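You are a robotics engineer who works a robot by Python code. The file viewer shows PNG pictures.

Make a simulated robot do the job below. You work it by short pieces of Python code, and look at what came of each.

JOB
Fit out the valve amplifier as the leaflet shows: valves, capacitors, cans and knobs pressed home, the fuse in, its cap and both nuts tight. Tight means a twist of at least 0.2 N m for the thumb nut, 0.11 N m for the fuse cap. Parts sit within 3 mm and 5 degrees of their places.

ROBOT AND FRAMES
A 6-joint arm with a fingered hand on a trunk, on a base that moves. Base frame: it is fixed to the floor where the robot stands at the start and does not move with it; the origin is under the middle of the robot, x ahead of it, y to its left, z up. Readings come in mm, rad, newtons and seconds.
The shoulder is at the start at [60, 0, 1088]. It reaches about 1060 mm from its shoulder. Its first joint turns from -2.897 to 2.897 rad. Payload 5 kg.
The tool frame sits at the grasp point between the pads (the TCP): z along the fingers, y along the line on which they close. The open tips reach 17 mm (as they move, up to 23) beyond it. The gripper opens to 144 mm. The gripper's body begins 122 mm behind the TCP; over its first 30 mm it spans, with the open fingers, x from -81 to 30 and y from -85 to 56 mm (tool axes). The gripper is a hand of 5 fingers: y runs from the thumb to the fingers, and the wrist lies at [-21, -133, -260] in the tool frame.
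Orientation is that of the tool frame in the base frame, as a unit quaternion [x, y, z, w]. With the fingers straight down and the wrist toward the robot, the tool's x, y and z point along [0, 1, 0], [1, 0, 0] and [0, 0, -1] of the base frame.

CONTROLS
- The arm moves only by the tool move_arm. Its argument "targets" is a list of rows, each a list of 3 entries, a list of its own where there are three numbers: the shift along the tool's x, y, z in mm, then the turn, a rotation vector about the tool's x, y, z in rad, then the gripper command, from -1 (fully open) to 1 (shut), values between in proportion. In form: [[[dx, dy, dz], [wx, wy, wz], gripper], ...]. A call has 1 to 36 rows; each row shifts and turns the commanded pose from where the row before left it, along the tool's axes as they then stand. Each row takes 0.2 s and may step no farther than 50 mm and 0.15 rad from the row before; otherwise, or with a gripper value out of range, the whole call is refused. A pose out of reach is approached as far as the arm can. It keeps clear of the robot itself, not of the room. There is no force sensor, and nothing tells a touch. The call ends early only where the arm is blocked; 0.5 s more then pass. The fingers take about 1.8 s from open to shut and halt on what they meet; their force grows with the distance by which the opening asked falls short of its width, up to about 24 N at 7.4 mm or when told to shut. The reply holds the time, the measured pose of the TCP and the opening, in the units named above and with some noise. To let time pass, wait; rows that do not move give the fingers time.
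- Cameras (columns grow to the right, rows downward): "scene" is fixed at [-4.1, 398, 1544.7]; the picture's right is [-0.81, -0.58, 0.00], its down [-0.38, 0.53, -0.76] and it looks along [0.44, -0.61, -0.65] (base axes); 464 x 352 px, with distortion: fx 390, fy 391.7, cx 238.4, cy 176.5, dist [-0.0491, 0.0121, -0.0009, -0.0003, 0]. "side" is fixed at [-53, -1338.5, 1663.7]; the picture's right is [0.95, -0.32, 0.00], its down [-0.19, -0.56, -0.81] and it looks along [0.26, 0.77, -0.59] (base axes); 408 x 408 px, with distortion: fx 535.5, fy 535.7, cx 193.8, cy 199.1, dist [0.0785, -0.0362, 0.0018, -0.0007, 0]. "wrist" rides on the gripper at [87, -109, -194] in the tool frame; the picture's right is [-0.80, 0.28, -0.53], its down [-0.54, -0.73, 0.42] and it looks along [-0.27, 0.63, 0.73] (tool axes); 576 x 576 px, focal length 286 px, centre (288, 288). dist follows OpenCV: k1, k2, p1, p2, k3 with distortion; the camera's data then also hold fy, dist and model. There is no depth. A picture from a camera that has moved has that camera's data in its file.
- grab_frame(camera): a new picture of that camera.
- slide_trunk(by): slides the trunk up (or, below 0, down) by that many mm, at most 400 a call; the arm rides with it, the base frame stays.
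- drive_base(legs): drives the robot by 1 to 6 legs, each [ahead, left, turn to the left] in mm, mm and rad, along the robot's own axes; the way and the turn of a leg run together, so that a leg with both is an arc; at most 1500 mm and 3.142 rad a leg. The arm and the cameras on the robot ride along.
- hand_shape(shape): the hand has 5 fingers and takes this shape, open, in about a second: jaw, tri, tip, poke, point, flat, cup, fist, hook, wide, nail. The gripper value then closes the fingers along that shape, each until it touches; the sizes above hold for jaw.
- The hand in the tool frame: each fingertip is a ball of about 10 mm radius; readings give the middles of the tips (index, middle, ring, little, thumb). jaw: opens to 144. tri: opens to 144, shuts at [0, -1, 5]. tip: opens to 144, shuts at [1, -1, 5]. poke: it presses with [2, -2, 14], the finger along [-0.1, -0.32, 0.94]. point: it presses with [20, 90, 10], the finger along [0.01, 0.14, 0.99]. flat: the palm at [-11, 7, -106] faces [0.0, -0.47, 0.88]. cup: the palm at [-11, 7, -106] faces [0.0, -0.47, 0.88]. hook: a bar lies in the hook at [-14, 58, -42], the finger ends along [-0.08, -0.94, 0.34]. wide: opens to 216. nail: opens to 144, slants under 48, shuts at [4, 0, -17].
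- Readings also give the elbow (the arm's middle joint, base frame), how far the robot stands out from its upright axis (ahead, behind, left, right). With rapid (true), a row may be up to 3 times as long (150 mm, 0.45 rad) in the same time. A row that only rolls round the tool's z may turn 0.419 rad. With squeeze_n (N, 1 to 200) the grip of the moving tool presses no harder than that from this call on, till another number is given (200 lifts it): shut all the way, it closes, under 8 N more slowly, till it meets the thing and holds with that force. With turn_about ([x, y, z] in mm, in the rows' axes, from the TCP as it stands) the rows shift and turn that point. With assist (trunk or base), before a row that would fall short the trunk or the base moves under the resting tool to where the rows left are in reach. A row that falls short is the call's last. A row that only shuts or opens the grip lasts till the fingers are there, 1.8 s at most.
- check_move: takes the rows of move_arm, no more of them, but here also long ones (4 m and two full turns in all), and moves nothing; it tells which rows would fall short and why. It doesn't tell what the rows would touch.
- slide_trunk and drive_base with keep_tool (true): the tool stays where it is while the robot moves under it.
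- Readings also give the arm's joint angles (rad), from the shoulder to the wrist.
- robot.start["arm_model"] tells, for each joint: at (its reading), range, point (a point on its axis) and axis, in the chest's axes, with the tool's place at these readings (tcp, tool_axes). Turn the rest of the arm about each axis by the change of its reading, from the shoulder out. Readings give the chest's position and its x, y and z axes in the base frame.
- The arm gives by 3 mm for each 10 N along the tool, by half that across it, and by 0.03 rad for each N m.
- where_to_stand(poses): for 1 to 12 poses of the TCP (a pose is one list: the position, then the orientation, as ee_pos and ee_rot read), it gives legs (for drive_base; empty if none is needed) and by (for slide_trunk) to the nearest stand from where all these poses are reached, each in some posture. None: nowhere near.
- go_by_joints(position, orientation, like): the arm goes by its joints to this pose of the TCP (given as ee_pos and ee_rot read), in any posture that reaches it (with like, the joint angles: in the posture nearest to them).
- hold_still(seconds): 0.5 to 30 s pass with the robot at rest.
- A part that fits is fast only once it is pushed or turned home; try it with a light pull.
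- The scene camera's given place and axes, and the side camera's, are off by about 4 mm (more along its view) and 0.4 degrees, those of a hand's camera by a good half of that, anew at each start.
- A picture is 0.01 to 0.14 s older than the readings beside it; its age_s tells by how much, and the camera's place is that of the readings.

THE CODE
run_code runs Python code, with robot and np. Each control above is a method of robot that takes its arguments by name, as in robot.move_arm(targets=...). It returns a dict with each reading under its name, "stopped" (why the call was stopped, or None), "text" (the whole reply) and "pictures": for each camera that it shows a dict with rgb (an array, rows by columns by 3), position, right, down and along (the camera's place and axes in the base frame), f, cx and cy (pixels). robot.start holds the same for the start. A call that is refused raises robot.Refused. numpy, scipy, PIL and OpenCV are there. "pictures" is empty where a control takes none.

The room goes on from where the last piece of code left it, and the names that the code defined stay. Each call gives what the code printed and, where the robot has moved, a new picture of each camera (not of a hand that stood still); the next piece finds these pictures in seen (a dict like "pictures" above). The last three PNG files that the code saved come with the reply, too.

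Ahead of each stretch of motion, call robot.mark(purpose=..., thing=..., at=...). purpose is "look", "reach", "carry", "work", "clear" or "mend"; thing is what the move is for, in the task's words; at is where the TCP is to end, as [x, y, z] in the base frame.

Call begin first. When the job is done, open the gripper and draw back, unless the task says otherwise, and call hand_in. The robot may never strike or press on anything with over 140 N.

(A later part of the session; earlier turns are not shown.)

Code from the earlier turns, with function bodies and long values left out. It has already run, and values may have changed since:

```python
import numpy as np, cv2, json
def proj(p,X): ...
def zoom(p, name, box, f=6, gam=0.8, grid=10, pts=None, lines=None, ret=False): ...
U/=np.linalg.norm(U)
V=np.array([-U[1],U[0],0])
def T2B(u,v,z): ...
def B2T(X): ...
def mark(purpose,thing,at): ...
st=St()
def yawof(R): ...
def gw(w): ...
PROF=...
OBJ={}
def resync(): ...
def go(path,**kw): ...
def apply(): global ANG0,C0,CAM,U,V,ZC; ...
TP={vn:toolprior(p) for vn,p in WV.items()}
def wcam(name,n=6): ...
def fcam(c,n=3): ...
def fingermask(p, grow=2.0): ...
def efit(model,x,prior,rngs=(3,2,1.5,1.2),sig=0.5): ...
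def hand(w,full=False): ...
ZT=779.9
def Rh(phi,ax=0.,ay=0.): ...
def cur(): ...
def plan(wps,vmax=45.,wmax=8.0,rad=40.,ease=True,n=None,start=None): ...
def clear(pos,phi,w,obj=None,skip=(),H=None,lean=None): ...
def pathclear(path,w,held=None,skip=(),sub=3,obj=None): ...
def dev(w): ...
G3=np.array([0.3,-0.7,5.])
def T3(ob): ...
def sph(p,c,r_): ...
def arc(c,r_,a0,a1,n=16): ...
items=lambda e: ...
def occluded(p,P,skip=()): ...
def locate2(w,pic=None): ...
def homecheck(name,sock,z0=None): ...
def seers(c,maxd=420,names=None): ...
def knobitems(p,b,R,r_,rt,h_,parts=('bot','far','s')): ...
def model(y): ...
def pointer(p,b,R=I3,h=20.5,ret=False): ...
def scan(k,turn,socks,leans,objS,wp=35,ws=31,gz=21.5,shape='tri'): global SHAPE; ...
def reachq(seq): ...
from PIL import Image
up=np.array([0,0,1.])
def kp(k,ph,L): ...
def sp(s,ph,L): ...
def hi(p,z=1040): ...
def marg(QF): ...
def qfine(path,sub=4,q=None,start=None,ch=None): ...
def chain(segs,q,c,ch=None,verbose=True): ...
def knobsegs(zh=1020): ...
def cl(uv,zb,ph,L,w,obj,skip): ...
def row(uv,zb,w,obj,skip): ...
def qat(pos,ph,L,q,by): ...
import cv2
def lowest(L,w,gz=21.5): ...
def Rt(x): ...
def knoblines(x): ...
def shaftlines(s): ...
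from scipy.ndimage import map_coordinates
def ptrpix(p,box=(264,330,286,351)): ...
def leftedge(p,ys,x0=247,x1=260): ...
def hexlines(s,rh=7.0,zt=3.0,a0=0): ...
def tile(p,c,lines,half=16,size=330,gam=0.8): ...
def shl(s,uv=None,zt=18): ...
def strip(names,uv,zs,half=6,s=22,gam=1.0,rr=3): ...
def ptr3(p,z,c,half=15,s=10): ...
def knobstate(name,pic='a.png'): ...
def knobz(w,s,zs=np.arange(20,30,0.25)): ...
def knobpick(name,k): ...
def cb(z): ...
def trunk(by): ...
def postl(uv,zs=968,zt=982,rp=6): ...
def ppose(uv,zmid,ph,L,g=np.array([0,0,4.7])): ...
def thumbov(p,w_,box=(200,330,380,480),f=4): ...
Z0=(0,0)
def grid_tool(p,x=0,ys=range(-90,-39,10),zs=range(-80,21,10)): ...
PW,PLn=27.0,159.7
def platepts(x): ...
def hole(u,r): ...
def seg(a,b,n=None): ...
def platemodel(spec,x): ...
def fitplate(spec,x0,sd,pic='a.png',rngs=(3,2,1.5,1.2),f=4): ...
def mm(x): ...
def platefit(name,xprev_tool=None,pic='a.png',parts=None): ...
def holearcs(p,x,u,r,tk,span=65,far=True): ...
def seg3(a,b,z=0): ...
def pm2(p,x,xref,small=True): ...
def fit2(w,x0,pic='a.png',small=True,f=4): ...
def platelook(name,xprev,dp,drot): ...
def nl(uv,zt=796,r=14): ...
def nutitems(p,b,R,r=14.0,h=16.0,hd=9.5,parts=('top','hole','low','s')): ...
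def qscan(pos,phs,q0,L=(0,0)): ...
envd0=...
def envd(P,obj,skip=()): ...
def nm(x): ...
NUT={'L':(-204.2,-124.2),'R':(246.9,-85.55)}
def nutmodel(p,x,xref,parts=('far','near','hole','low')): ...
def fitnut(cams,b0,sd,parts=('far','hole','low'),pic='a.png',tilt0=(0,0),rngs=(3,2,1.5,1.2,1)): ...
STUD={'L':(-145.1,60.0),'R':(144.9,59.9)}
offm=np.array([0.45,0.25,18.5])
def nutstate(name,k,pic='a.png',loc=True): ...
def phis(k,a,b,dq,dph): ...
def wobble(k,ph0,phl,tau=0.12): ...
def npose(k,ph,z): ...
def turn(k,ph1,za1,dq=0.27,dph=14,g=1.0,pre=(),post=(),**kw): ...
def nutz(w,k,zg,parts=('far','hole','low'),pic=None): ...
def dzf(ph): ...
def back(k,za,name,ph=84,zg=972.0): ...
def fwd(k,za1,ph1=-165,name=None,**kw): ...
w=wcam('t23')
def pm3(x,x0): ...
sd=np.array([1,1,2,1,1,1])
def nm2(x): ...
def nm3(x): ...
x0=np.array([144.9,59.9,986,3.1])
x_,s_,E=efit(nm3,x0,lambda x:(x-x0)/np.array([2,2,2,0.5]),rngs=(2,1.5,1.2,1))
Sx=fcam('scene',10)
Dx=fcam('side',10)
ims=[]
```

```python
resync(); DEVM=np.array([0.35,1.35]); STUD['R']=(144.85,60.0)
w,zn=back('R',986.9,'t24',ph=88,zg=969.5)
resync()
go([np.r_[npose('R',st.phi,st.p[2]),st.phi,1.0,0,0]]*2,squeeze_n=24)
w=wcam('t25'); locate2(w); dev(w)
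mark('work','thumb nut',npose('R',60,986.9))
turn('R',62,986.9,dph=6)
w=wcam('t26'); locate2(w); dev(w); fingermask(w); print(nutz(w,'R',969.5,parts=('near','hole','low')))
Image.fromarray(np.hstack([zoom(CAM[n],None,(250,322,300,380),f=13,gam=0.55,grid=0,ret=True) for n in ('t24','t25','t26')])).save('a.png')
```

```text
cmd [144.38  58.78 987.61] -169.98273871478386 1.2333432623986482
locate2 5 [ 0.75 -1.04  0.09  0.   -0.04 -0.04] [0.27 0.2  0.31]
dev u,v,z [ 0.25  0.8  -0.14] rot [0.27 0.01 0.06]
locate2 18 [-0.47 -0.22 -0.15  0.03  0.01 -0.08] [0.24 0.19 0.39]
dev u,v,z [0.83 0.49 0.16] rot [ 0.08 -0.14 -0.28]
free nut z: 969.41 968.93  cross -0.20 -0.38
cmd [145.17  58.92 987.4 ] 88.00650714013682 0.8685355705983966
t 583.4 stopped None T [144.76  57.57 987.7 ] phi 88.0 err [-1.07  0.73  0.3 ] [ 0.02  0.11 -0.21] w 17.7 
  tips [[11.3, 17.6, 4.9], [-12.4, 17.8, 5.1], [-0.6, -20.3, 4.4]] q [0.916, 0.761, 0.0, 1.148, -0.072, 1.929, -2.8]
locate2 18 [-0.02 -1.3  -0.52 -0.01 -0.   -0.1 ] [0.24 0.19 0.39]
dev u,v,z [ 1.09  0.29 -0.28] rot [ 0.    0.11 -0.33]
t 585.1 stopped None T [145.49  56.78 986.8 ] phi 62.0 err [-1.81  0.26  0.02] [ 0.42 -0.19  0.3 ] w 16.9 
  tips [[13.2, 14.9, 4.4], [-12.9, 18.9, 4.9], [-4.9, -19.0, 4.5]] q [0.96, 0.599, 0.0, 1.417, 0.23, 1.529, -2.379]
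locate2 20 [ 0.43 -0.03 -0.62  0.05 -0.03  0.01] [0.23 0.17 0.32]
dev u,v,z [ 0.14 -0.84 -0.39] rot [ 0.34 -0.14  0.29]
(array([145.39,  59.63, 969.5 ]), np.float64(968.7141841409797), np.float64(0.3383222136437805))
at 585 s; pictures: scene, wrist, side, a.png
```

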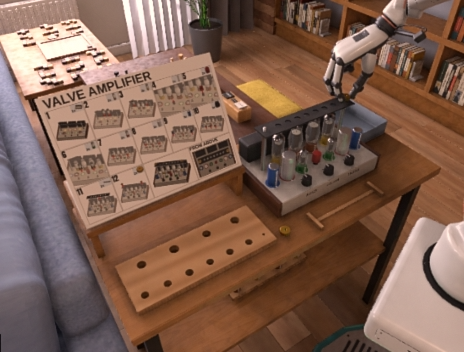

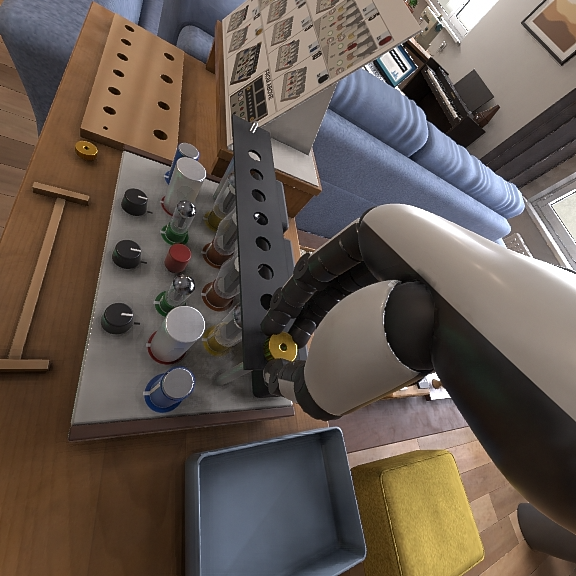

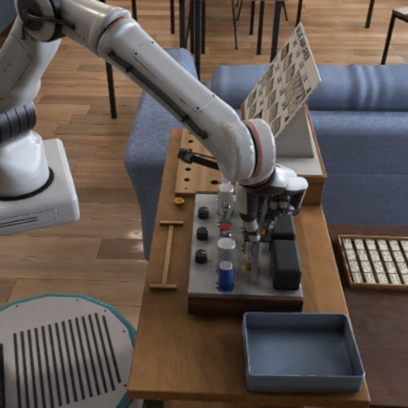

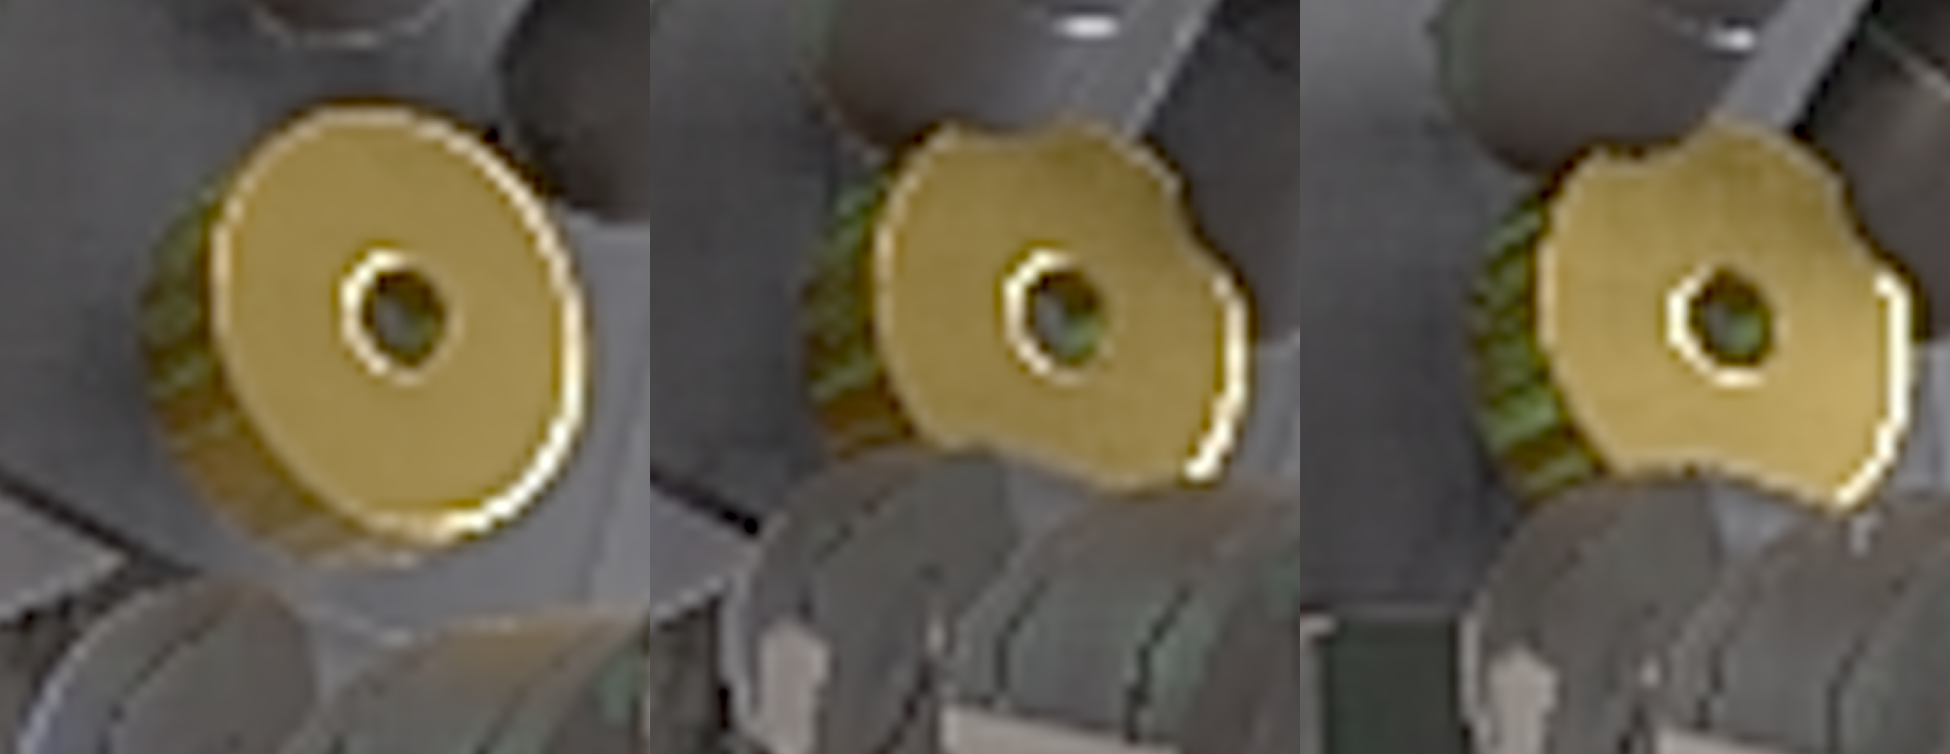

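```python
import inspect
print(st.p, st.phi, st.g, st.lean)
print(B2T(st.p))
```

```text
[ 329.91 -594.36  986.78] 62.0 1.0 [0. 0.]
[145.08  58.57 986.78]
at 585 s; pictures: none, as the robot has not moved
```

```python
w0=wcam('r_t0'); locate2(w0); dev(w0)
mark('work','thumb nut',npose('R',40,986.9))
r=turn('R',40,986.9,dph=6)
print(r['text'])
w1=wcam('r_t1'); locate2(w1); dev(w1); fingermask(w1)
tile_=np.hstack([zoom(w,None,(215,290,335,410),f=7,gam=0.6,grid=0,ret=True) for w in (w0,w1)])
Image.fromarray(tile_).save('a.png')
```

```text
locate2 20 [ 0.43 -0.03 -0.61  0.05 -0.03  0.01] [0.23 0.17 0.32]
dev u,v,z [ 0.14 -0.84 -0.39] rot [ 0.34 -0.14  0.29]
t 586.6 stopped None T [145.7   60.94 986.5 ] phi 40.0 err [ 2.16 -1.59 -0.05] [ 0.35 -0.11  0.7 ] w 15.4 
  tips [[11.8, 18.1, 5.7], [-11.6, 16.6, 5.6], [-5.2, -20.3, 4.9]] q [0.967, 0.468, 0.0, 1.62, 0.431, 1.192, -2.037]
time_s: 586.6
ee_pos: [331.9, -595.8, 986.5]
ee_rot: [0.577, 0.816, 0.003, -0.001]
grip_width: 15.4
shape: tri
fingertips: [[11.8, 18.1, 5.7], [-11.6, 16.6, 5.6], [-34.9, -6.6, -92.7], [-51.9, -6.8, -99.8], [-5.2, -20.3, 4.9]]
joint angles: [0.967, 0.468, 0.0, 1.62, 0.431, 1.192, -2.037]
elbow: [-1.7, -349.7, 1417.0]
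joints allow a turn about the tool's z of: [0.873, -0.873]
trunk travel left (down, up): [-527.0, 63.0]
robot x, y, heading: [-169.9, -189.0, -0.002]
stands out: [581.0, 319.0, 319.0, 529.0]
chest position: [-170.9, -190.5, 1118.6]
chest axes: [[1.0, -0.0042, -0.0008], [0.0042, 1.0, 0.0014], [0.0008, -0.0014, 1.0]]
locate2 19 [-0.55 -0.56  0.26  0.08  0.01 -0.04] [0.22 0.18 0.29]
dev u,v,z [1.45 1.98 0.19] rot [ 0.46 -0.01  0.64]
at 587 s; pictures: scene, wrist, side, a.png
```

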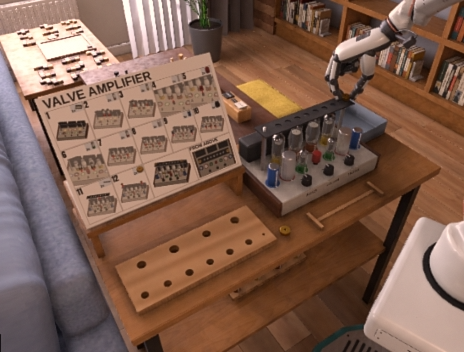

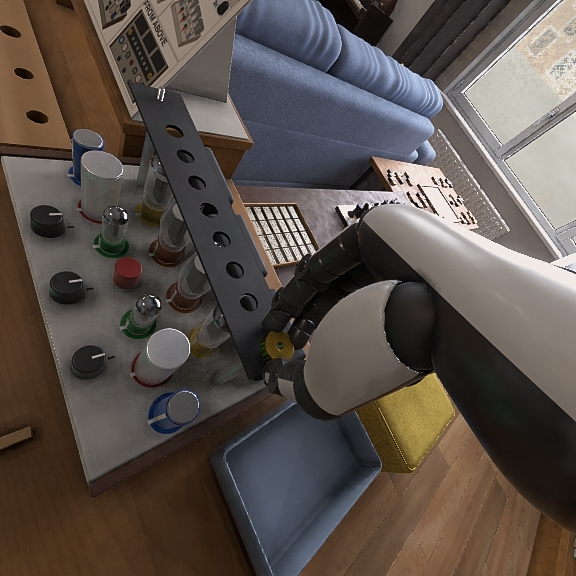

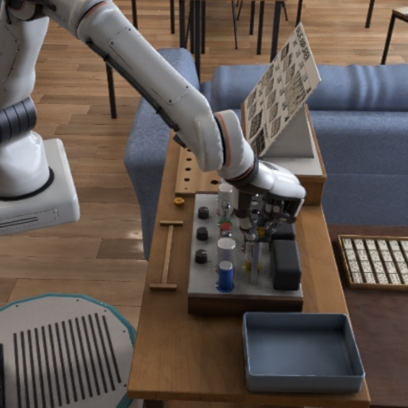

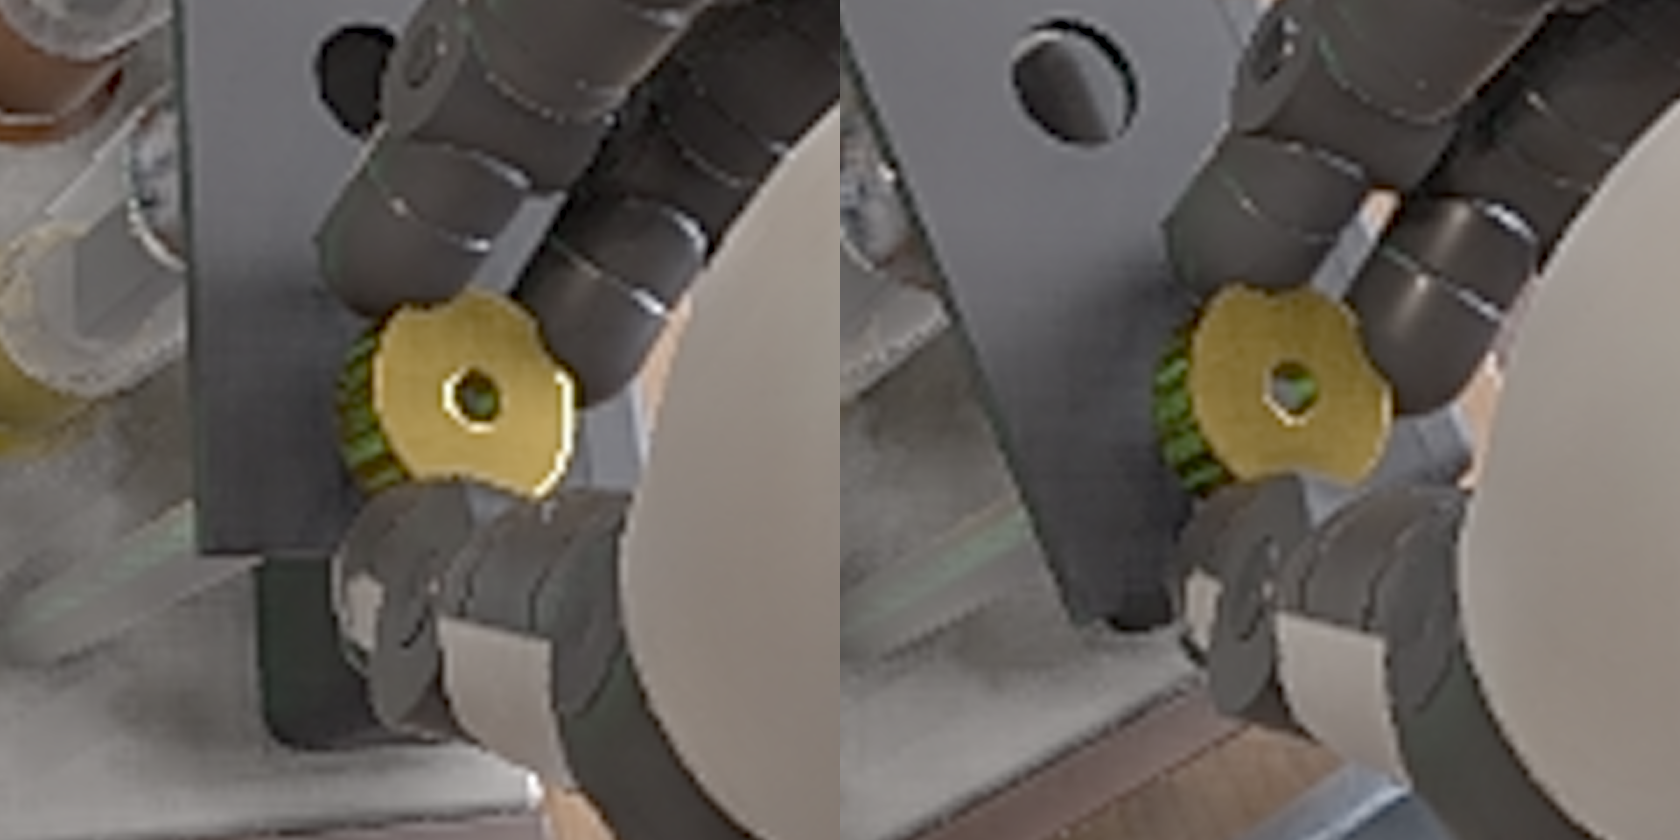

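```python
print(OBJ.keys() if hasattr(OBJ,'keys') else OBJ)
print(G3, offm)
pN=T2B(*NUT['L'],ZT+17.6)
for ph in range(-220,140,10):
    print(ph,[clear(pN,ph,w_,skip=('nutL','table'),lean=(0,0)) for w_ in (36,26)])
```

```text
dict_keys(['nutL', 'brownL', 'brownR', 'yellowR', 'yellowL', 'holder', 'shaftL', 'shaftM', 'shaftR', 'cap', 'greenR', 'greenL', 'canL', 'canR', 'blueR', 'blueL'])
[ 0.3 -0.7  5. ] [ 0.45  0.25 18.5 ]
-220 [(-4.4, 'board'), (-4.4, 'board')]
-210 [(-8.8, 'chassis'), (-7.5, 'chassis')]
-200 [(-11.8, 'chassis'), (-10.7, 'chassis')]
-190 [(-5.8, 'chassis'), (-5.5, 'chassis')]
-180 [(2.7, 'chassis'), (2.7, 'chassis')]
-170 [(10.4, 'chassis'), (10.3, 'chassis')]
-160 [(7.5, 'guard'), (7.5, 'guard')]
-150 [(8.5, 'board'), (10.2, 'board')]
-140 [(3.8, 'board'), (5.9, 'board')]
-130 [(0.1, 'board'), (2.5, 'board')]
-120 [(-3.0, 'board'), (-0.1, 'board')]
-110 [(-5.0, 'board'), (-2.0, 'board')]
-100 [(-6.1, 'board'), (-3.1, 'board')]
-90 [(-6.4, 'board'), (-3.4, 'board')]
-80 [(-6.1, 'board'), (-3.1, 'board')]
-70 [(-5.0, 'board'), (-2.0, 'board')]
-60 [(-3.7, 'chassis'), (-2.6, 'chassis')]
-50 [(-9.9, 'chassis'), (-8.4, 'chassis')]
-40 [(-13.7, 'chassis'), (-12.2, 'chassis')]
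-30 [(-16.4, 'chassis'), (-15.0, 'chassis')]
-20 [(-20.4, 'chassis'), (-19.9, 'chassis')]
-10 [(-20.1, 'chassis'), (-20.0, 'chassis')]
0 [(-9.8, 'chassis'), (-9.8, 'chassis')]
10 [(-3.4, 'chassis'), (-3.4, 'chassis')]
20 [(-4.3, 'chassis'), (-4.3, 'chassis')]
30 [(-4.2, 'chassis'), (-4.2, 'chassis')]
40 [(-4.6, 'board'), (-2.2, 'board')]
50 [(-6.5, 'board'), (-4.1, 'board')]
60 [(-7.9, 'board'), (-6.3, 'board')]
70 [(-8.5, 'board'), (-9.0, 'board')]
80 [(-9.6, 'board'), (-9.4, 'board')]
90 [(-10.6, 'board'), (-10.3, 'board')]
100 [(-10.6, 'board'), (-10.3, 'board')]
110 [(-10.7, 'board'), (-10.3, 'board')]
120 [(-10.6, 'board'), (-10.3, 'board')]
130 [(-9.5, 'board'), (-10.1, 'board')]
at 587 s; pictures: none, as the robot has not moved
```

```python
import types
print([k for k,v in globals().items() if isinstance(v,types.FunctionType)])
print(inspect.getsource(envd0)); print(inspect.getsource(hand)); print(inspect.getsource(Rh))
res=[]
for ph in range(-185,-125,5):
    for ax in (-10,-5,0,5,10):
        for ay in (-10,-5,0,5,10):
            p_=T2B(*NUT['L'],ZT+17.6-5)-Rh(ph,ax,ay)@G3
            c=clear(p_,ph,36,skip=('nutL','table'),lean=(ax,ay)); res.append((c[0],c[1],ph,ax,ay))
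res.sort(reverse=True)
for r_ in res[:15]: print(r_)
print([r_ for r_ in res if r_[3]==0 and r_[4]==0])
```

```text
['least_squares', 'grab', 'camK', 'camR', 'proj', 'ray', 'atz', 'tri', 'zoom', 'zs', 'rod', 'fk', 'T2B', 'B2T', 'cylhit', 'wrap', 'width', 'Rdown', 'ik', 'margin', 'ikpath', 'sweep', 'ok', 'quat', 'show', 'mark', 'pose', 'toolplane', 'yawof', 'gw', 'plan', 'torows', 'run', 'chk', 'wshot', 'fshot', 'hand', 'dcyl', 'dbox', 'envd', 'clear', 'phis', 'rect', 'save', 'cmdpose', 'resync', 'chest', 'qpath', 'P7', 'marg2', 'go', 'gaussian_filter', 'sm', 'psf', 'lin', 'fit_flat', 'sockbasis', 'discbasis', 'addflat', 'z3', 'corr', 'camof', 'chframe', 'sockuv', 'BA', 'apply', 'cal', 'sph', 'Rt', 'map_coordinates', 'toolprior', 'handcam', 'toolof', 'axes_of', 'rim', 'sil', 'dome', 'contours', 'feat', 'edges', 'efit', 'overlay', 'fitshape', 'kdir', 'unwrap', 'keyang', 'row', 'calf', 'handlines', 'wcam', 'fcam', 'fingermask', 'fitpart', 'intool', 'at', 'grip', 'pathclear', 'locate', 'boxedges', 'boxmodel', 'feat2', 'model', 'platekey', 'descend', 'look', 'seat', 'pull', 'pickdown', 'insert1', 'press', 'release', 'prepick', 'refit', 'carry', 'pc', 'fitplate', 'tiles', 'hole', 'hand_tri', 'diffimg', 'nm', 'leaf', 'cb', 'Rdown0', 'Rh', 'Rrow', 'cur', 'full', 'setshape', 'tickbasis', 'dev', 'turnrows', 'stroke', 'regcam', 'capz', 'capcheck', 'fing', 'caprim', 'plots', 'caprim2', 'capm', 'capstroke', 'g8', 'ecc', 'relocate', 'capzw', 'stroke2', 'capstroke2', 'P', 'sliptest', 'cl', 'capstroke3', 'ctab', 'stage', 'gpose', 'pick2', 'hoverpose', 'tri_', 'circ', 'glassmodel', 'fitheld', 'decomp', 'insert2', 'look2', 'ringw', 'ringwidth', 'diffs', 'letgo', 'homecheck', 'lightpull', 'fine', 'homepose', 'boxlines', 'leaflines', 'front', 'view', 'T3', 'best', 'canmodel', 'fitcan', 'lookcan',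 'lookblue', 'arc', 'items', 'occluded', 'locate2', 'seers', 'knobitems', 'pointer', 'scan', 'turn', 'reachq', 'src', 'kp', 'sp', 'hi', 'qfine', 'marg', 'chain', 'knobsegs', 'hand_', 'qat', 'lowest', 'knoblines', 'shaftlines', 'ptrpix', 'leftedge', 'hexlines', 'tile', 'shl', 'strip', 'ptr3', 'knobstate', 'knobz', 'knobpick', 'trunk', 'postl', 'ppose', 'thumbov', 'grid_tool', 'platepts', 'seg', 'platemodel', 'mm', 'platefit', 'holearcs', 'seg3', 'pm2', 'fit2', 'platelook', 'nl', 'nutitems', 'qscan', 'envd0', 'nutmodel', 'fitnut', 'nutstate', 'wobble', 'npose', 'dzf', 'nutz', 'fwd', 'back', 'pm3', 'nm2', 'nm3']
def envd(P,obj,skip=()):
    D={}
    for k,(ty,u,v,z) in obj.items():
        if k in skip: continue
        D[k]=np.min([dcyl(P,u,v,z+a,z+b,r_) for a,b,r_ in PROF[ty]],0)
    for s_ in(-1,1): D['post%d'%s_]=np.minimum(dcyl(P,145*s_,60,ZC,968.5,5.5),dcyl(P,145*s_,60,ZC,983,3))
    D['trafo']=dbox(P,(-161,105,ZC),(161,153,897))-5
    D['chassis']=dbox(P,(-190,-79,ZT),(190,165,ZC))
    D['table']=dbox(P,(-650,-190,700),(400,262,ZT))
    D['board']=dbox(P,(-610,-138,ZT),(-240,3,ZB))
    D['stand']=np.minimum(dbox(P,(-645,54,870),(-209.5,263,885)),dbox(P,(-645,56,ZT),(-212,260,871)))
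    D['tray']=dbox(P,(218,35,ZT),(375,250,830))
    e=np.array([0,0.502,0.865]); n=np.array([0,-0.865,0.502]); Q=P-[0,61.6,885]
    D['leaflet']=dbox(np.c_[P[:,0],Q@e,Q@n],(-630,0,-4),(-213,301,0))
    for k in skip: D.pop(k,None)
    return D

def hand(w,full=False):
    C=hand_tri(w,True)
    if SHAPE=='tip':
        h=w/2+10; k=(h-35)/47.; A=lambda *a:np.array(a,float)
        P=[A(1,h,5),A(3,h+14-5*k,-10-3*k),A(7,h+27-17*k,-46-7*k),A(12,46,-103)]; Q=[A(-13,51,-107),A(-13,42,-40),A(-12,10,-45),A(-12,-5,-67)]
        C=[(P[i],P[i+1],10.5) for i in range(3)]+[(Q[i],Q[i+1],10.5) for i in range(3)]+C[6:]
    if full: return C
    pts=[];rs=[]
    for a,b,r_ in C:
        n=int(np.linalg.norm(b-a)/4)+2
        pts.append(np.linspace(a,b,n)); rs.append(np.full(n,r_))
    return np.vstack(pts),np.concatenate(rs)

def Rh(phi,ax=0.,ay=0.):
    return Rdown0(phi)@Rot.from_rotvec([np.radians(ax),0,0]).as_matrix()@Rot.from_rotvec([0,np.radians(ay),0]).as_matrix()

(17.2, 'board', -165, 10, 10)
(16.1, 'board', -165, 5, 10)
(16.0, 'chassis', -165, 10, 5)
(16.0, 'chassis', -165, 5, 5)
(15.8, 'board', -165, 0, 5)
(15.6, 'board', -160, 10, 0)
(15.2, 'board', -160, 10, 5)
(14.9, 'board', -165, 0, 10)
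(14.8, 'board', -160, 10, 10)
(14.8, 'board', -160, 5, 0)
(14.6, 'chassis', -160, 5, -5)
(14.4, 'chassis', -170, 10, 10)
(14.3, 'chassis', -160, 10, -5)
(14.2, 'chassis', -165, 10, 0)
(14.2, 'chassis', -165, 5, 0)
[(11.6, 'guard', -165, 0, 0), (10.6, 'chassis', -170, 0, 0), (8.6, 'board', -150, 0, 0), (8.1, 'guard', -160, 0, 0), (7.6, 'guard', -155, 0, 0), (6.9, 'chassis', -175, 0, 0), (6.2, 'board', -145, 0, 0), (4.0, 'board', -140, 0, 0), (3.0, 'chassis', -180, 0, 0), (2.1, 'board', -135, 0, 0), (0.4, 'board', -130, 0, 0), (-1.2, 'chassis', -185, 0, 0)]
at 587 s; pictures: none, as the robot has not moved
```

```python
PROF['nutS']=[(0,7,9),(7,17,14)]
print(PROF[OBJ['nutL'][0]],OBJ['nutL'])
OBJ['nutR']=(OBJ['nutL'][0],STUD['R'][0],STUD['R'][1],969.3)
LN=(3,3); PHN=-165
hov=T2B(*NUT['L'],ZT+17.6-5+40)-Rh(PHN,*LN)@G3
print('grasp clear',clear(hov-[0,0,40],PHN,36,skip=('nutL','table'),lean=LN), clear(hov-[0,0,40],PHN,36,skip=('nutL',),lean=LN),clear(hov-[0,0,40],PHN,22,skip=('nutL',),lean=LN),clear(hov-[0,0,37],PHN,22,skip=('nutL',),lean=(0,0)))
c0=cur(); c0[4]=gw(36)
for LN in ((0,0),(3,3),(5,0),(0,5),(5,5)):
    hov=T2B(*NUT['L'],ZT+17.6-5+40)-Rh(PHN,*LN)@G3
    wps=[(hi(st.p,1035),38,gw(36),25,Z0),(T2B(-120,-110,1030),-125,gw(37),70,Z0),(hi(hov,940),PHN,gw(37),50,LN),(hov,PHN,gw(37),None,LN)]
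    path=plan(wps,start=c0,wmax=8.4)
    Q,QF=qfine(path)
    print(LN,len(path),pathclear(path[2:],36,skip=('nutR',))[0],marg(QF),Q[-1], clear(hov-[0,0,40],PHN,36,skip=('nutL','table'),lean=LN),clear(hov-[0,0,40],PHN,22,skip=('nutL',),lean=LN))
print(np.round(Q,2))
```

```text
[(0, 7, 7), (7, 17, 14)] ['nut', -204.2, -124.2, 779.9]
grasp clear (15.3, 'chassis') (0.5, 'table') (0.8, 'table') (5.5, 'table')
(0, 0) 29 (16.1, 'chassis', 26) (0.27, np.int64(6)) [ 0.01  0.61  0.    1.83 -0.42  1.61  2.73] (11.6, 'guard') (2.6, 'table')
(3, 3) 29 (16.8, 'guard', 0) (0.18, np.int64(6)) [-0.02  0.58  0.    1.87 -0.42  1.53  2.82] (15.3, 'chassis') (0.8, 'table')
(5, 0) 29 (16.7, 'chassis', 26) (0.22, np.int64(6)) [ 0.    0.54  0.    1.91 -0.37  1.47  2.78] (14.2, 'chassis') (0.8, 'table')
(0, 5) 29 (16.8, 'guard', 0) (0.18, np.int64(6)) [-0.04  0.62  0.    1.82 -0.46  1.61  2.82] (15.8, 'board') (1.4, 'table')
(5, 5) 29 (16.8, 'guard', 0) (0.12, np.int64(6)) [-0.04  0.56  0.    1.9  -0.42  1.48  2.89] (16.0, 'chassis') (-0.4, 'table')
[[ 0.97  0.43  0.    1.62  0.41  1.2  -1.99]
 [ 0.95  0.33  0.    1.7   0.43  1.12 -1.84]
 [ 0.93  0.25  0.    1.81  0.48  0.98 -1.68]
 [ 0.89  0.17  0.    1.91  0.51  0.83 -1.5 ]
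 [ 0.85  0.1   0.    2.    0.49  0.7  -1.27]
 [ 0.8   0.03  0.    2.08  0.41  0.57 -0.99]
 [ 0.73 -0.03  0.    2.15  0.21  0.48 -0.6 ]
 [ 0.66 -0.08  0.    2.2  -0.1   0.43 -0.12]
 [ 0.58 -0.11  0.    2.23 -0.45  0.47  0.36]
 [ 0.5  -0.13  0.    2.25 -0.72  0.57  0.74]
 [ 0.42 -0.14  0.    2.26 -0.89  0.7   1.  ]
 [ 0.34 -0.13  0.    2.25 -0.99  0.85  1.18]
 [ 0.26 -0.11  0.    2.23 -1.05  1.01  1.32]
 [ 0.2  -0.08  0.    2.21 -1.09  1.16  1.42]
 [ 0.15 -0.05  0.    2.17 -1.1   1.3   1.52]
 [ 0.1  -0.01  0.    2.13 -1.1   1.43  1.6 ]
 [ 0.07  0.03  0.    2.09 -1.09  1.55  1.67]
 [ 0.04  0.07  0.    2.04 -1.08  1.66  1.75]
 [ 0.02  0.11  0.    2.   -1.05  1.75  1.83]
 [ 0.01  0.15  0.    1.96 -1.02  1.83  1.91]
 [ 0.    0.18  0.    1.93 -0.97  1.88  2.01]
 [-0.    0.22  0.    1.91 -0.91  1.91  2.12]
 [-0.01  0.25  0.    1.89 -0.84  1.92  2.25]
 [-0.02  0.29  0.    1.88 -0.75  1.88  2.4 ]
 [-0.03  0.33  0.    1.88 -0.65  1.83  2.57]
 [-0.04  0.39  0.    1.89 -0.54  1.73  2.74]
 [-0.04  0.46  0.    1.9  -0.47  1.6   2.84]
 [-0.04  0.53  0.    1.9  -0.43  1.52  2.87]
 [-0.04  0.56  0.    1.9  -0.42  1.48  2.89]]
at 587 s; pictures: none, as the robot has not moved
```

```python
PHN=-166; hov=T2B(*NUT['L'],ZT+17.6-5+40)-Rh(PHN,0,0)@G3
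print(clear(hov-[0,0,40],PHN,36,skip=('nutL','table'),lean=Z0))
for mid,phm,ph0_ in (((-120,-110,1030),-125,38),((-150,-100,1025),-100,38),((-100,-80,1025),-135,25),((-170,-110,1020),-80,38),((-170,-110,1020),-120,38)):
    wps=[(hi(st.p,1030),ph0_,gw(36),22,Z0),(T2B(*mid),phm,gw(37),70,Z0),(hi(hov,930),PHN,gw(37),50,Z0),(hov,PHN,gw(37),None,Z0)]
    path=plan(wps,start=c0,wmax=7.6)
    Q,QF=qfine(path)
    print(mid,phm,len(path),pathclear(path[2:],36,skip=('nutR',))[0],pathclear(path,36,skip=tuple(k for k in list(OBJ)+['guard','post1'] if k!='nutR'))[0],marg(QF),np.abs(np.diff(Q,axis=0)).max(0),np.abs(np.diff(Q,axis=0)).sum(),Q[:,5].min())
```

```text
(12.4, 'guard')
(-120, -110, 1030) -125 31 (15.2, 'guard', 0) (4.6, 'nutR', 0) (0.27, np.int64(6)) [0.08 0.09 0.   0.1  0.33 0.14 0.47] 13.154602074223794 0.43044378652069515
(-150, -100, 1025) -100 31 (15.1, 'guard', 0) (4.6, 'nutR', 0) (0.27, np.int64(6)) [0.09 0.1  0.   0.11 0.36 0.15 0.5 ] 13.405841761805863 0.42145678198033154
(-100, -80, 1025) -135 31 (14.1, 'guard', 0) (4.3, 'nutR', 0) (0.27, np.int64(6)) [0.07 0.07 0.   0.08 0.32 0.13 0.45] 12.753564117255024 0.4325260307575624
(-170, -110, 1020) -80 31 (14.9, 'guard', 0) (4.6, 'nutR', 0) (0.22, np.int64(3)) [0.11 0.1  0.   0.13 0.38 0.16 0.52] 13.740840549876538 0.41033439577869446
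(-170, -110, 1020) -120 31 (15.0, 'guard', 0) (4.6, 'nutR', 0) (0.27, np.int64(6)) [0.09 0.09 0.   0.11 0.35 0.15 0.49] 13.406060762325378 0.41906167977050995
at 587 s; pictures: none, as the robot has not moved
```

```python
mark('clear','thumb nut',hi(st.p,1030))
go([np.r_[st.p,st.phi,gw(36),0,0]],quiet=True)
w=wcam('r_done'); locate2(w); dev(w); fingermask(w); print(nutz(w,'R',969.0))
wps=[(hi(st.p,1030),25,gw(36),22,Z0),(T2B(-100,-80,1025),-135,gw(37),70,Z0),(hi(hov,930),PHN,gw(37),50,Z0),(hov,PHN,gw(37),None,Z0)]
path=plan(wps,wmax=7.6)
mark('reach','thumb nut',hov-[0,0,40])
r=go(path)
w=wcam('nl_h'); dev(w); fingermask(w); xN,sN=fitnut([w],T2B(*NUT['L'],ZT),(3,3,0.3,0.05,0.05)); print(B2T(xN[:3]),sN)
```

```text
locate2 19 [-0.58 -0.35 -0.29  0.1   0.01 -0.09] [0.22 0.18 0.29]
dev u,v,z [-0.45  0.3   0.64] rot [ 0.36 -0.07  0.21]
(array([144.85,  60.31, 969.  ]), np.float64(969.4402667863892), np.float64(0.01962173348739437))
t 595.7 stopped None T [-203.78 -125.57  838.4 ] phi -166.0 err [-0.77 -0.29  0.9 ] [0.02 0.32 0.1 ] w 38.0 
  tips [[12.2, 27.6, 6.0], [-12.4, 28.3, 5.4], [-1.4, -29.7, 3.6]] q [0.014, 0.614, 0.0, 1.82, -0.415, 1.616, 2.73]
dev u,v,z [0.26 0.89 1.26] rot [0.06 0.24 0.06]
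[-204.63 -124.9   779.88] [0.17 0.18 0.29 0.05 0.05]
at 596 s; pictures: scene, wrist, side, a.png
```

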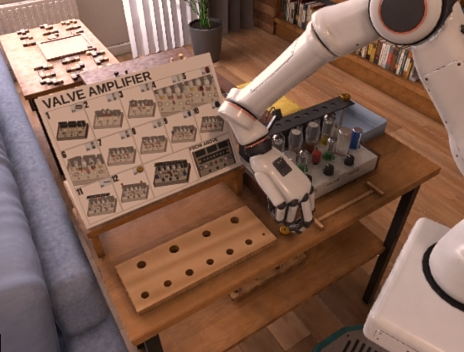

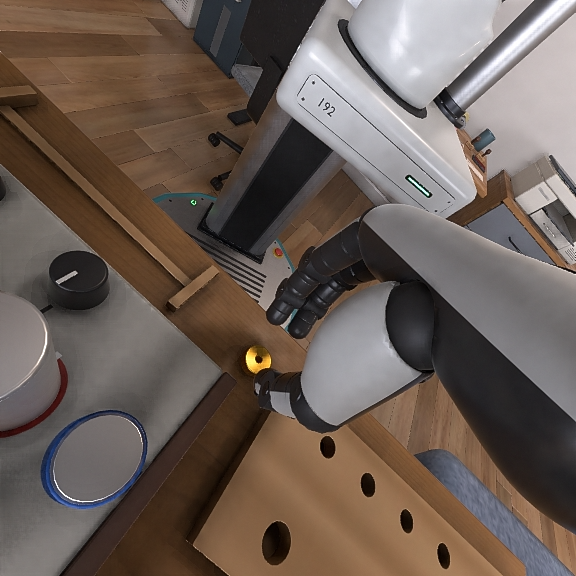

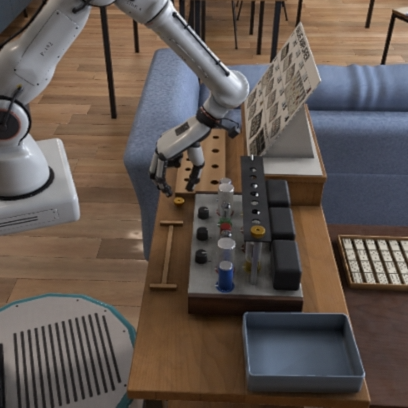

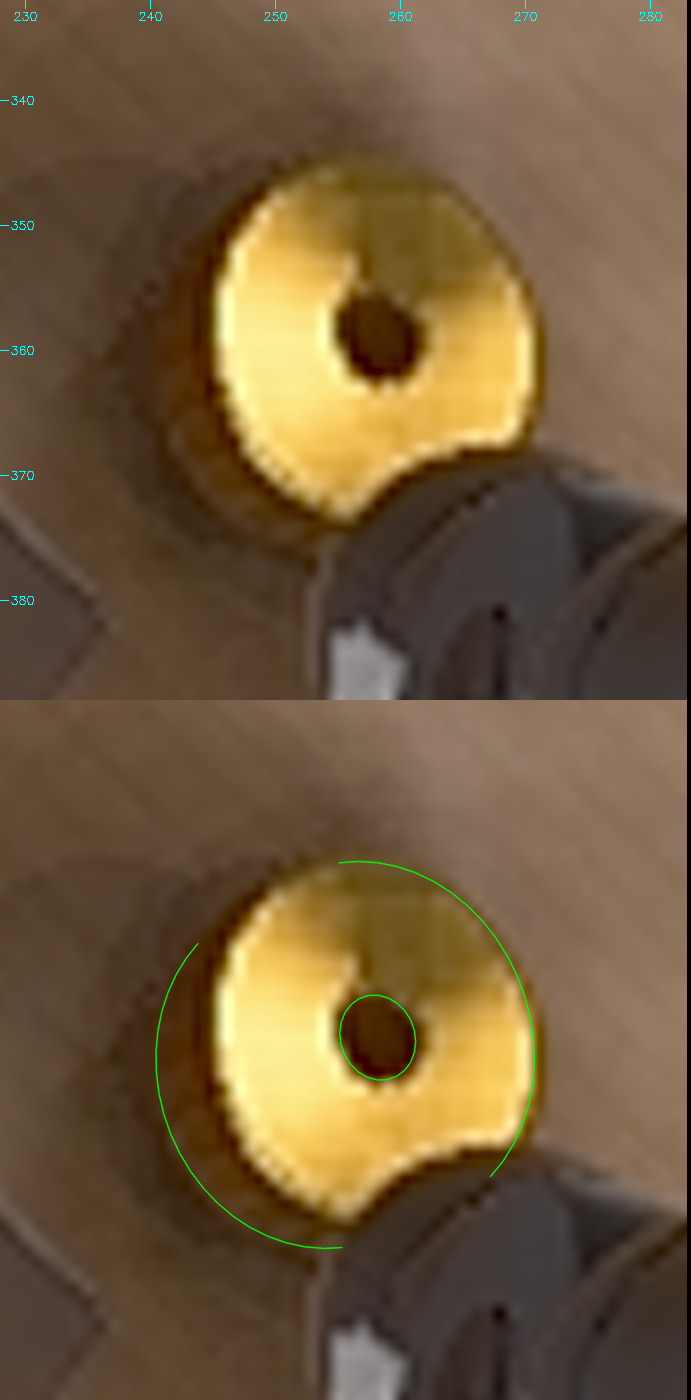

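```python
def knurl(name,k,zb,r=13.6,zs=(8,16),n=720):
    w=CAM[name]
    if 'mask' not in w: fingermask(w)
    x,_=fitnut([w],T2B(*STUD[k],zb),(2,2,0.05,0.05,0.05),parts=('far','near','hole','low'),pic=None)
    an=np.radians(np.arange(n)*360/n); zz=np.linspace(zs[1]+3,zs[0]-3,60)
    P=x[:3]+r*(np.cos(an)[None,:,None]*U+np.sin(an)[None,:,None]*V)+zz[:,None,None]*up
    uv=proj(w,P.reshape(-1,3)); im=np.stack([map_coordinates(np.asarray(w['rgb'],float)[...,c],[uv[:,1],uv[:,0]],order=3) for c in range(3)],-1).reshape(60,n,3)
    d=np.array(w['position'])-x[:3]; ca=np.degrees(np.arctan2(d@V,d@U))%360
    return im,ca
names=['t24o','t24','t25','t26','r_t0','r_t1','r_done']
rows_=[]
for nm_ in names:
    im,ca=knurl(nm_,'R',969.2); print(nm_,yawof(CAM[nm_]['tool'][1]),ca)
    im=np.clip(im/255,0,1)**0.5*255
    rows_.append(cv2.resize(im.astype(np.uint8),(1980,150),interpolation=cv2.INTER_CUBIC))
Image.fromarray(np.vstack(rows_)).save('a.png')
```

```text
t24o -169.92645802132193 62.20749260292053
t24 87.71931537617172 320.3179181833361
t25 87.6737589633425 320.2677733433004
t26 62.29374476037361 294.75616021512343
r_t0 62.29446922087959 294.7469047749967
r_t1 40.6436306669155 274.1710742132831
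r_done 40.20993611443993 272.90350691362323
at 596 s; pictures: a.png
```

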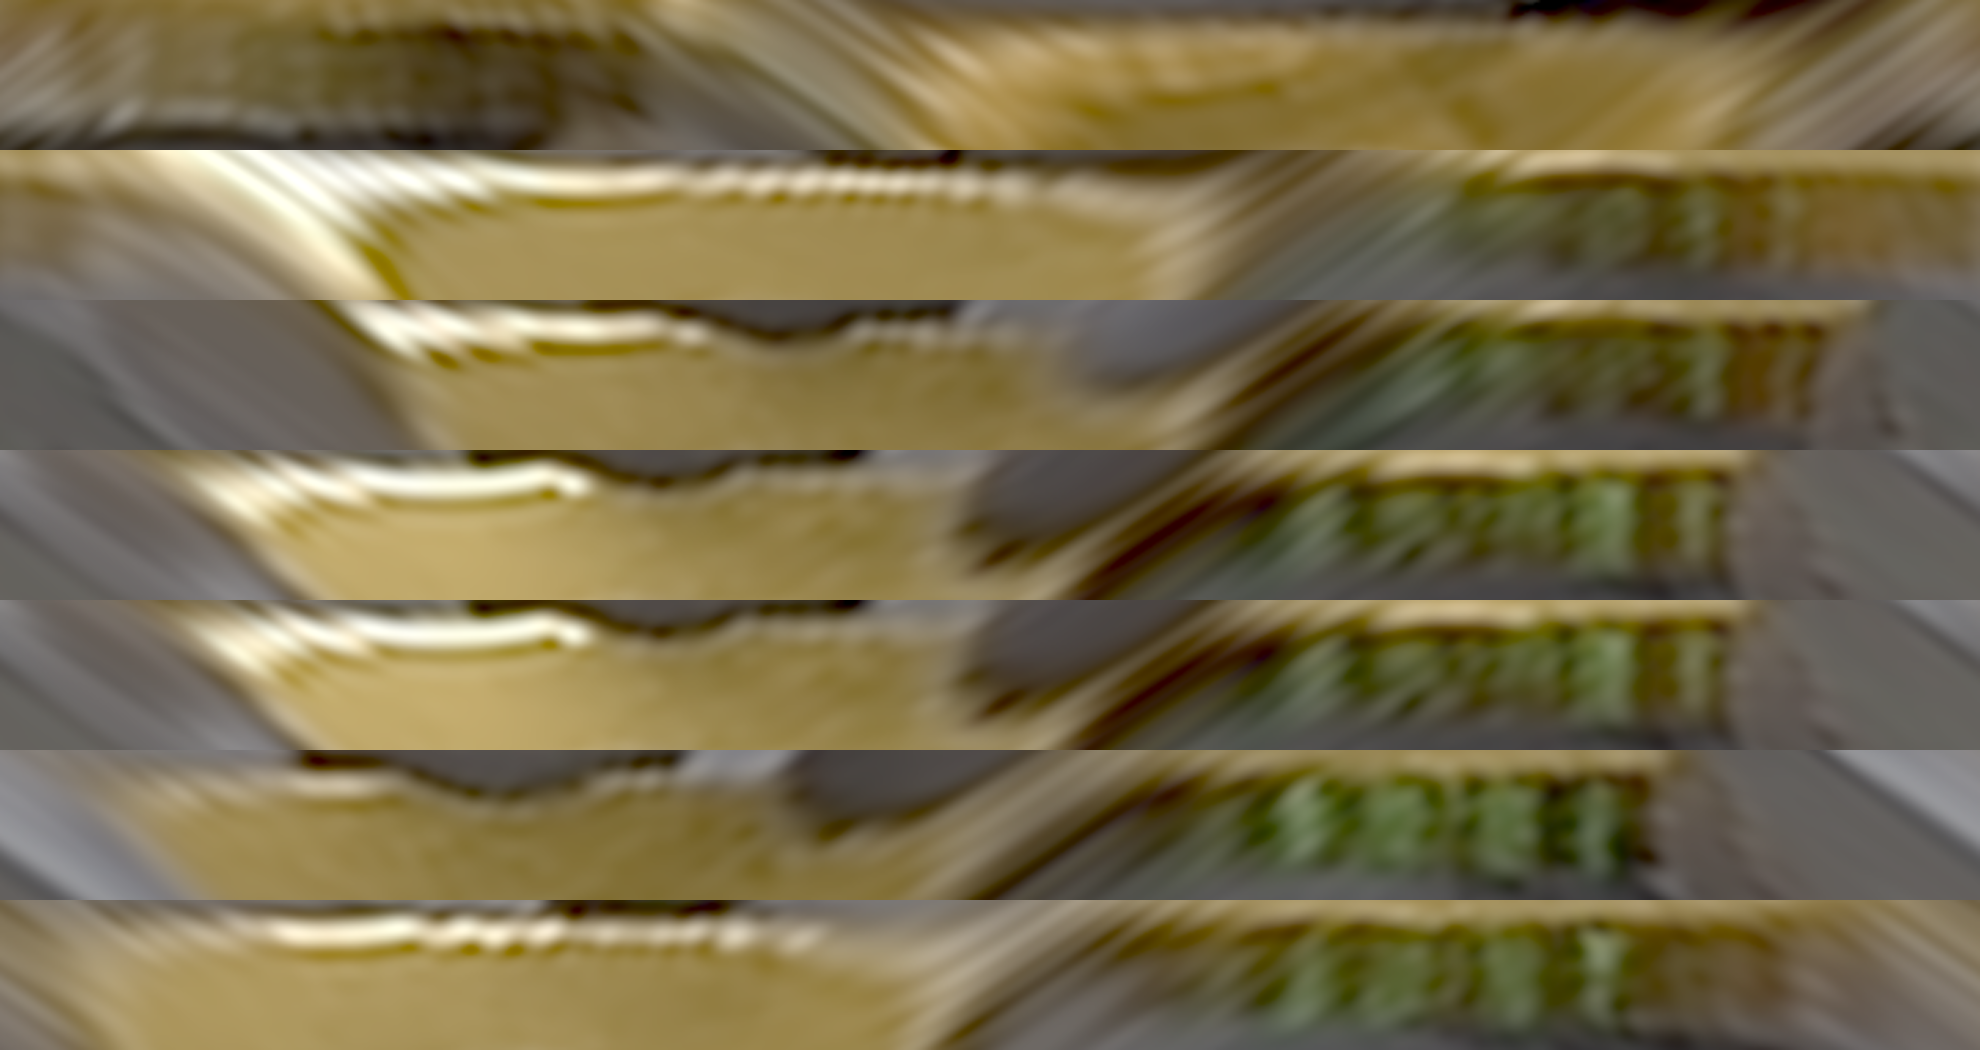

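```python
for nm_ in [k for k in TP][-37:]:
    r_=CAM[nm_]['r']; t,R=TP[nm_]; ft=np.array(r_['fingertips'])[[0,1,4]]
    print(nm_.ljust(7),'t %.1f'%r_['time_s'],B2T(t),'yaw %.2f'%yawof(R),'w',r_['grip_width'],ft.round(1).tolist())
```

```text
t1      t 471.4 [246.52 -85.63 837.15] yaw -148.23 w 36.2 [[12.3, 29.7, 5.9], [-12.2, 28.8, 4.7], [0.2, -29.8, 3.7]]
t2      t 473.9 [246.26 -87.7  798.39] yaw -148.21 w 17.7 [[13.1, 17.1, 5.7], [-12.0, 16.8, 4.3], [0.2, -22.0, 4.0]]
t3      t 481.2 [ 143.89   60.2  1007.12] yaw 81.95 w 16.8 [[12.0, 17.2, 6.4], [-12.2, 16.5, 4.6], [1.6, -20.4, 4.0]]
t4      t 482.5 [144.24  60.61 996.26] yaw 81.90 w 16.8 [[11.3, 16.7, 4.7], [-13.4, 16.8, 4.8], [-0.6, -20.6, 3.5]]
t5      t 483.1 [144.84  60.43 994.99] yaw 81.97 w 16.8 [[11.3, 16.7, 4.7], [-13.4, 16.8, 4.8], [-0.6, -20.6, 3.5]]
t6      t 488.4 [144.24  59.15 993.77] yaw -164.93 w 16.0 [[11.3, 16.7, 4.7], [-12.2, 15.3, 4.9], [-0.6, -20.6, 3.5]]
t7      t 489.9 [143.75  59.92 992.61] yaw -164.81 w 36.6 [[12.1, 27.8, 5.3], [-12.2, 28.4, 4.6], [-0.7, -30.6, 4.0]]
t8      t 494.1 [144.26  59.92 993.82] yaw 83.88 w 37.3 [[12.1, 27.8, 5.3], [-12.2, 28.4, 4.6], [-0.7, -30.6, 4.0]]
t9      t 501.1 [143.85  60.68 990.61] yaw -165.11 w 17.5 [[13.1, 17.3, 5.9], [-13.1, 17.0, 5.3], [0.2, -20.2, 4.0]]
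t10     t 501.1 [143.85  60.68 990.61] yaw -165.11 w 17.5 [[13.1, 17.3, 5.9], [-13.1, 17.0, 5.3], [0.2, -20.2, 4.0]]
t11o    t 502.6 [144.6   59.95 990.47] yaw -165.12 w 37.8 [[13.1, 27.2, 4.8], [-13.3, 28.0, 5.2], [-0.1, -30.3, 3.5]]
t11     t 507.0 [145.29  60.14 990.61] yaw 84.22 w 37.4 [[13.1, 27.2, 4.8], [-13.3, 28.0, 5.2], [0.1, -29.2, 4.1]]
t12     t 513.5 [145.51  59.66 988.66] yaw -165.17 w 18.8 [[12.7, 17.1, 5.4], [-12.4, 16.7, 4.7], [-0.1, -19.6, 5.2]]
t13o    t 515.0 [143.93  59.76 989.44] yaw -165.01 w 36.5 [[11.8, 27.6, 6.1], [-13.1, 28.6, 6.6], [-0.1, -29.9, 3.7]]
t13     t 519.5 [146.35  59.89 989.28] yaw 84.13 w 36.6 [[11.8, 27.6, 6.1], [-12.6, 27.3, 5.9], [0.1, -29.3, 3.6]]
t14     t 526.9 [143.6   60.18 989.09] yaw -165.28 w 16.1 [[11.7, 17.5, 4.7], [-11.6, 16.2, 4.9], [0.1, -21.0, 4.2]]
t15o    t 528.4 [144.96  59.89 989.56] yaw -164.86 w 35.3 [[13.2, 27.3, 5.6], [-13.0, 28.5, 6.3], [0.0, -30.0, 3.6]]
t15     t 532.6 [146.28  58.78 989.76] yaw 84.33 w 35.4 [[13.2, 27.3, 5.6], [-13.0, 28.5, 6.3], [0.3, -29.8, 4.2]]
t16     t 539.3 [145.17  60.54 988.58] yaw -165.10 w 15.5 [[12.3, 15.7, 4.6], [-11.4, 17.4, 4.8], [-2.2, -21.4, 3.7]]
t17o    t 540.8 [145.73  59.09 989.63] yaw -164.73 w 37.8 [[12.0, 27.9, 5.3], [-12.4, 27.8, 4.7], [-0.1, -29.6, 3.2]]
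t17     t 545.7 [146.33  59.02 988.18] yaw 83.69 w 37.2 [[12.0, 27.9, 5.3], [-12.4, 27.8, 4.7], [-0.3, -29.5, 3.9]]
t18     t 552.3 [144.83  60.46 987.8 ] yaw -164.97 w 17.8 [[11.9, 16.8, 3.9], [-13.3, 16.8, 4.8], [-2.1, -19.8, 3.9]]
t19o    t 553.8 [145.29  58.5  988.07] yaw -164.77 w 38.3 [[12.1, 28.8, 4.6], [-12.7, 28.1, 4.3], [-0.1, -29.4, 4.0]]
t19     t 558.0 [144.5   59.84 988.07] yaw 84.00 w 35.9 [[12.5, 28.8, 5.8], [-13.0, 27.3, 4.7], [-0.1, -29.4, 4.0]]
t20     t 564.7 [139.64  60.19 987.78] yaw -164.81 w 16.7 [[11.7, 19.9, 6.9], [-13.7, 13.9, 4.1], [-1.4, -19.8, 3.5]]
t21o    t 566.2 [144.39  59.32 987.84] yaw -164.84 w 36.2 [[12.5, 27.2, 6.9], [-13.0, 28.0, 6.1], [0.3, -29.9, 4.6]]
t21     t 567.9 [143.32  57.75 987.26] yaw -74.76 w 37.0 [[12.5, 27.2, 6.9], [-13.0, 28.0, 6.1], [-1.2, -29.5, 3.9]]
t22     t 571.7 [142.57  58.9  987.8 ] yaw -134.68 w 16.6 [[12.4, 17.0, 4.7], [-13.4, 15.6, 4.6], [-4.9, -18.7, 3.1]]
t23     t 573.5 [139.73  58.66 987.5 ] yaw -169.37 w 16.3 [[13.0, 17.3, 5.8], [-13.1, 11.9, 3.6], [-1.4, -20.1, 2.4]]
t24o    t 575.1 [143.93  58.51 987.38] yaw -169.89 w 36.4 [[12.0, 28.1, 6.7], [-13.1, 27.4, 5.6], [0.2, -29.7, 4.2]]
t24     t 580.3 [145.52  59.68 987.32] yaw 87.80 w 35.6 [[12.0, 28.1, 6.7], [-11.6, 27.6, 6.1], [0.2, -29.7, 4.2]]
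t25     t 583.4 [144.92  58.67 987.64] yaw 87.77 w 17.7 [[11.3, 17.6, 4.9], [-12.4, 17.8, 5.1], [-0.6, -20.3, 4.4]]
t26     t 585.1 [145.34  57.32 987.  ] yaw 62.29 w 16.9 [[13.2, 14.9, 4.4], [-12.9, 18.9, 4.9], [-4.9, -19.0, 4.5]]
r_t0    t 585.1 [145.34  57.32 987.  ] yaw 62.29 w 16.9 [[13.2, 14.9, 4.4], [-12.9, 18.9, 4.9], [-4.9, -19.0, 4.5]]
r_t1    t 586.6 [145.73  60.64 986.47] yaw 40.68 w 15.4 [[11.8, 18.1, 5.7], [-11.6, 16.6, 5.6], [-5.2, -20.3, 4.9]]
r_done  t 588.1 [144.03  59.06 987.48] yaw 40.30 w 39.5 [[11.9, 31.3, 5.7], [-12.4, 28.3, 6.7], [-1.4, -29.7, 3.6]]
nl_h    t 595.7 [-204.06 -124.06  838.76] yaw -165.94 w 38.0 [[12.2, 27.6, 6.0], [-12.4, 28.3, 5.4], [-1.4, -29.7, 3.6]]
at 596 s; pictures: none, as the robot has not moved
```

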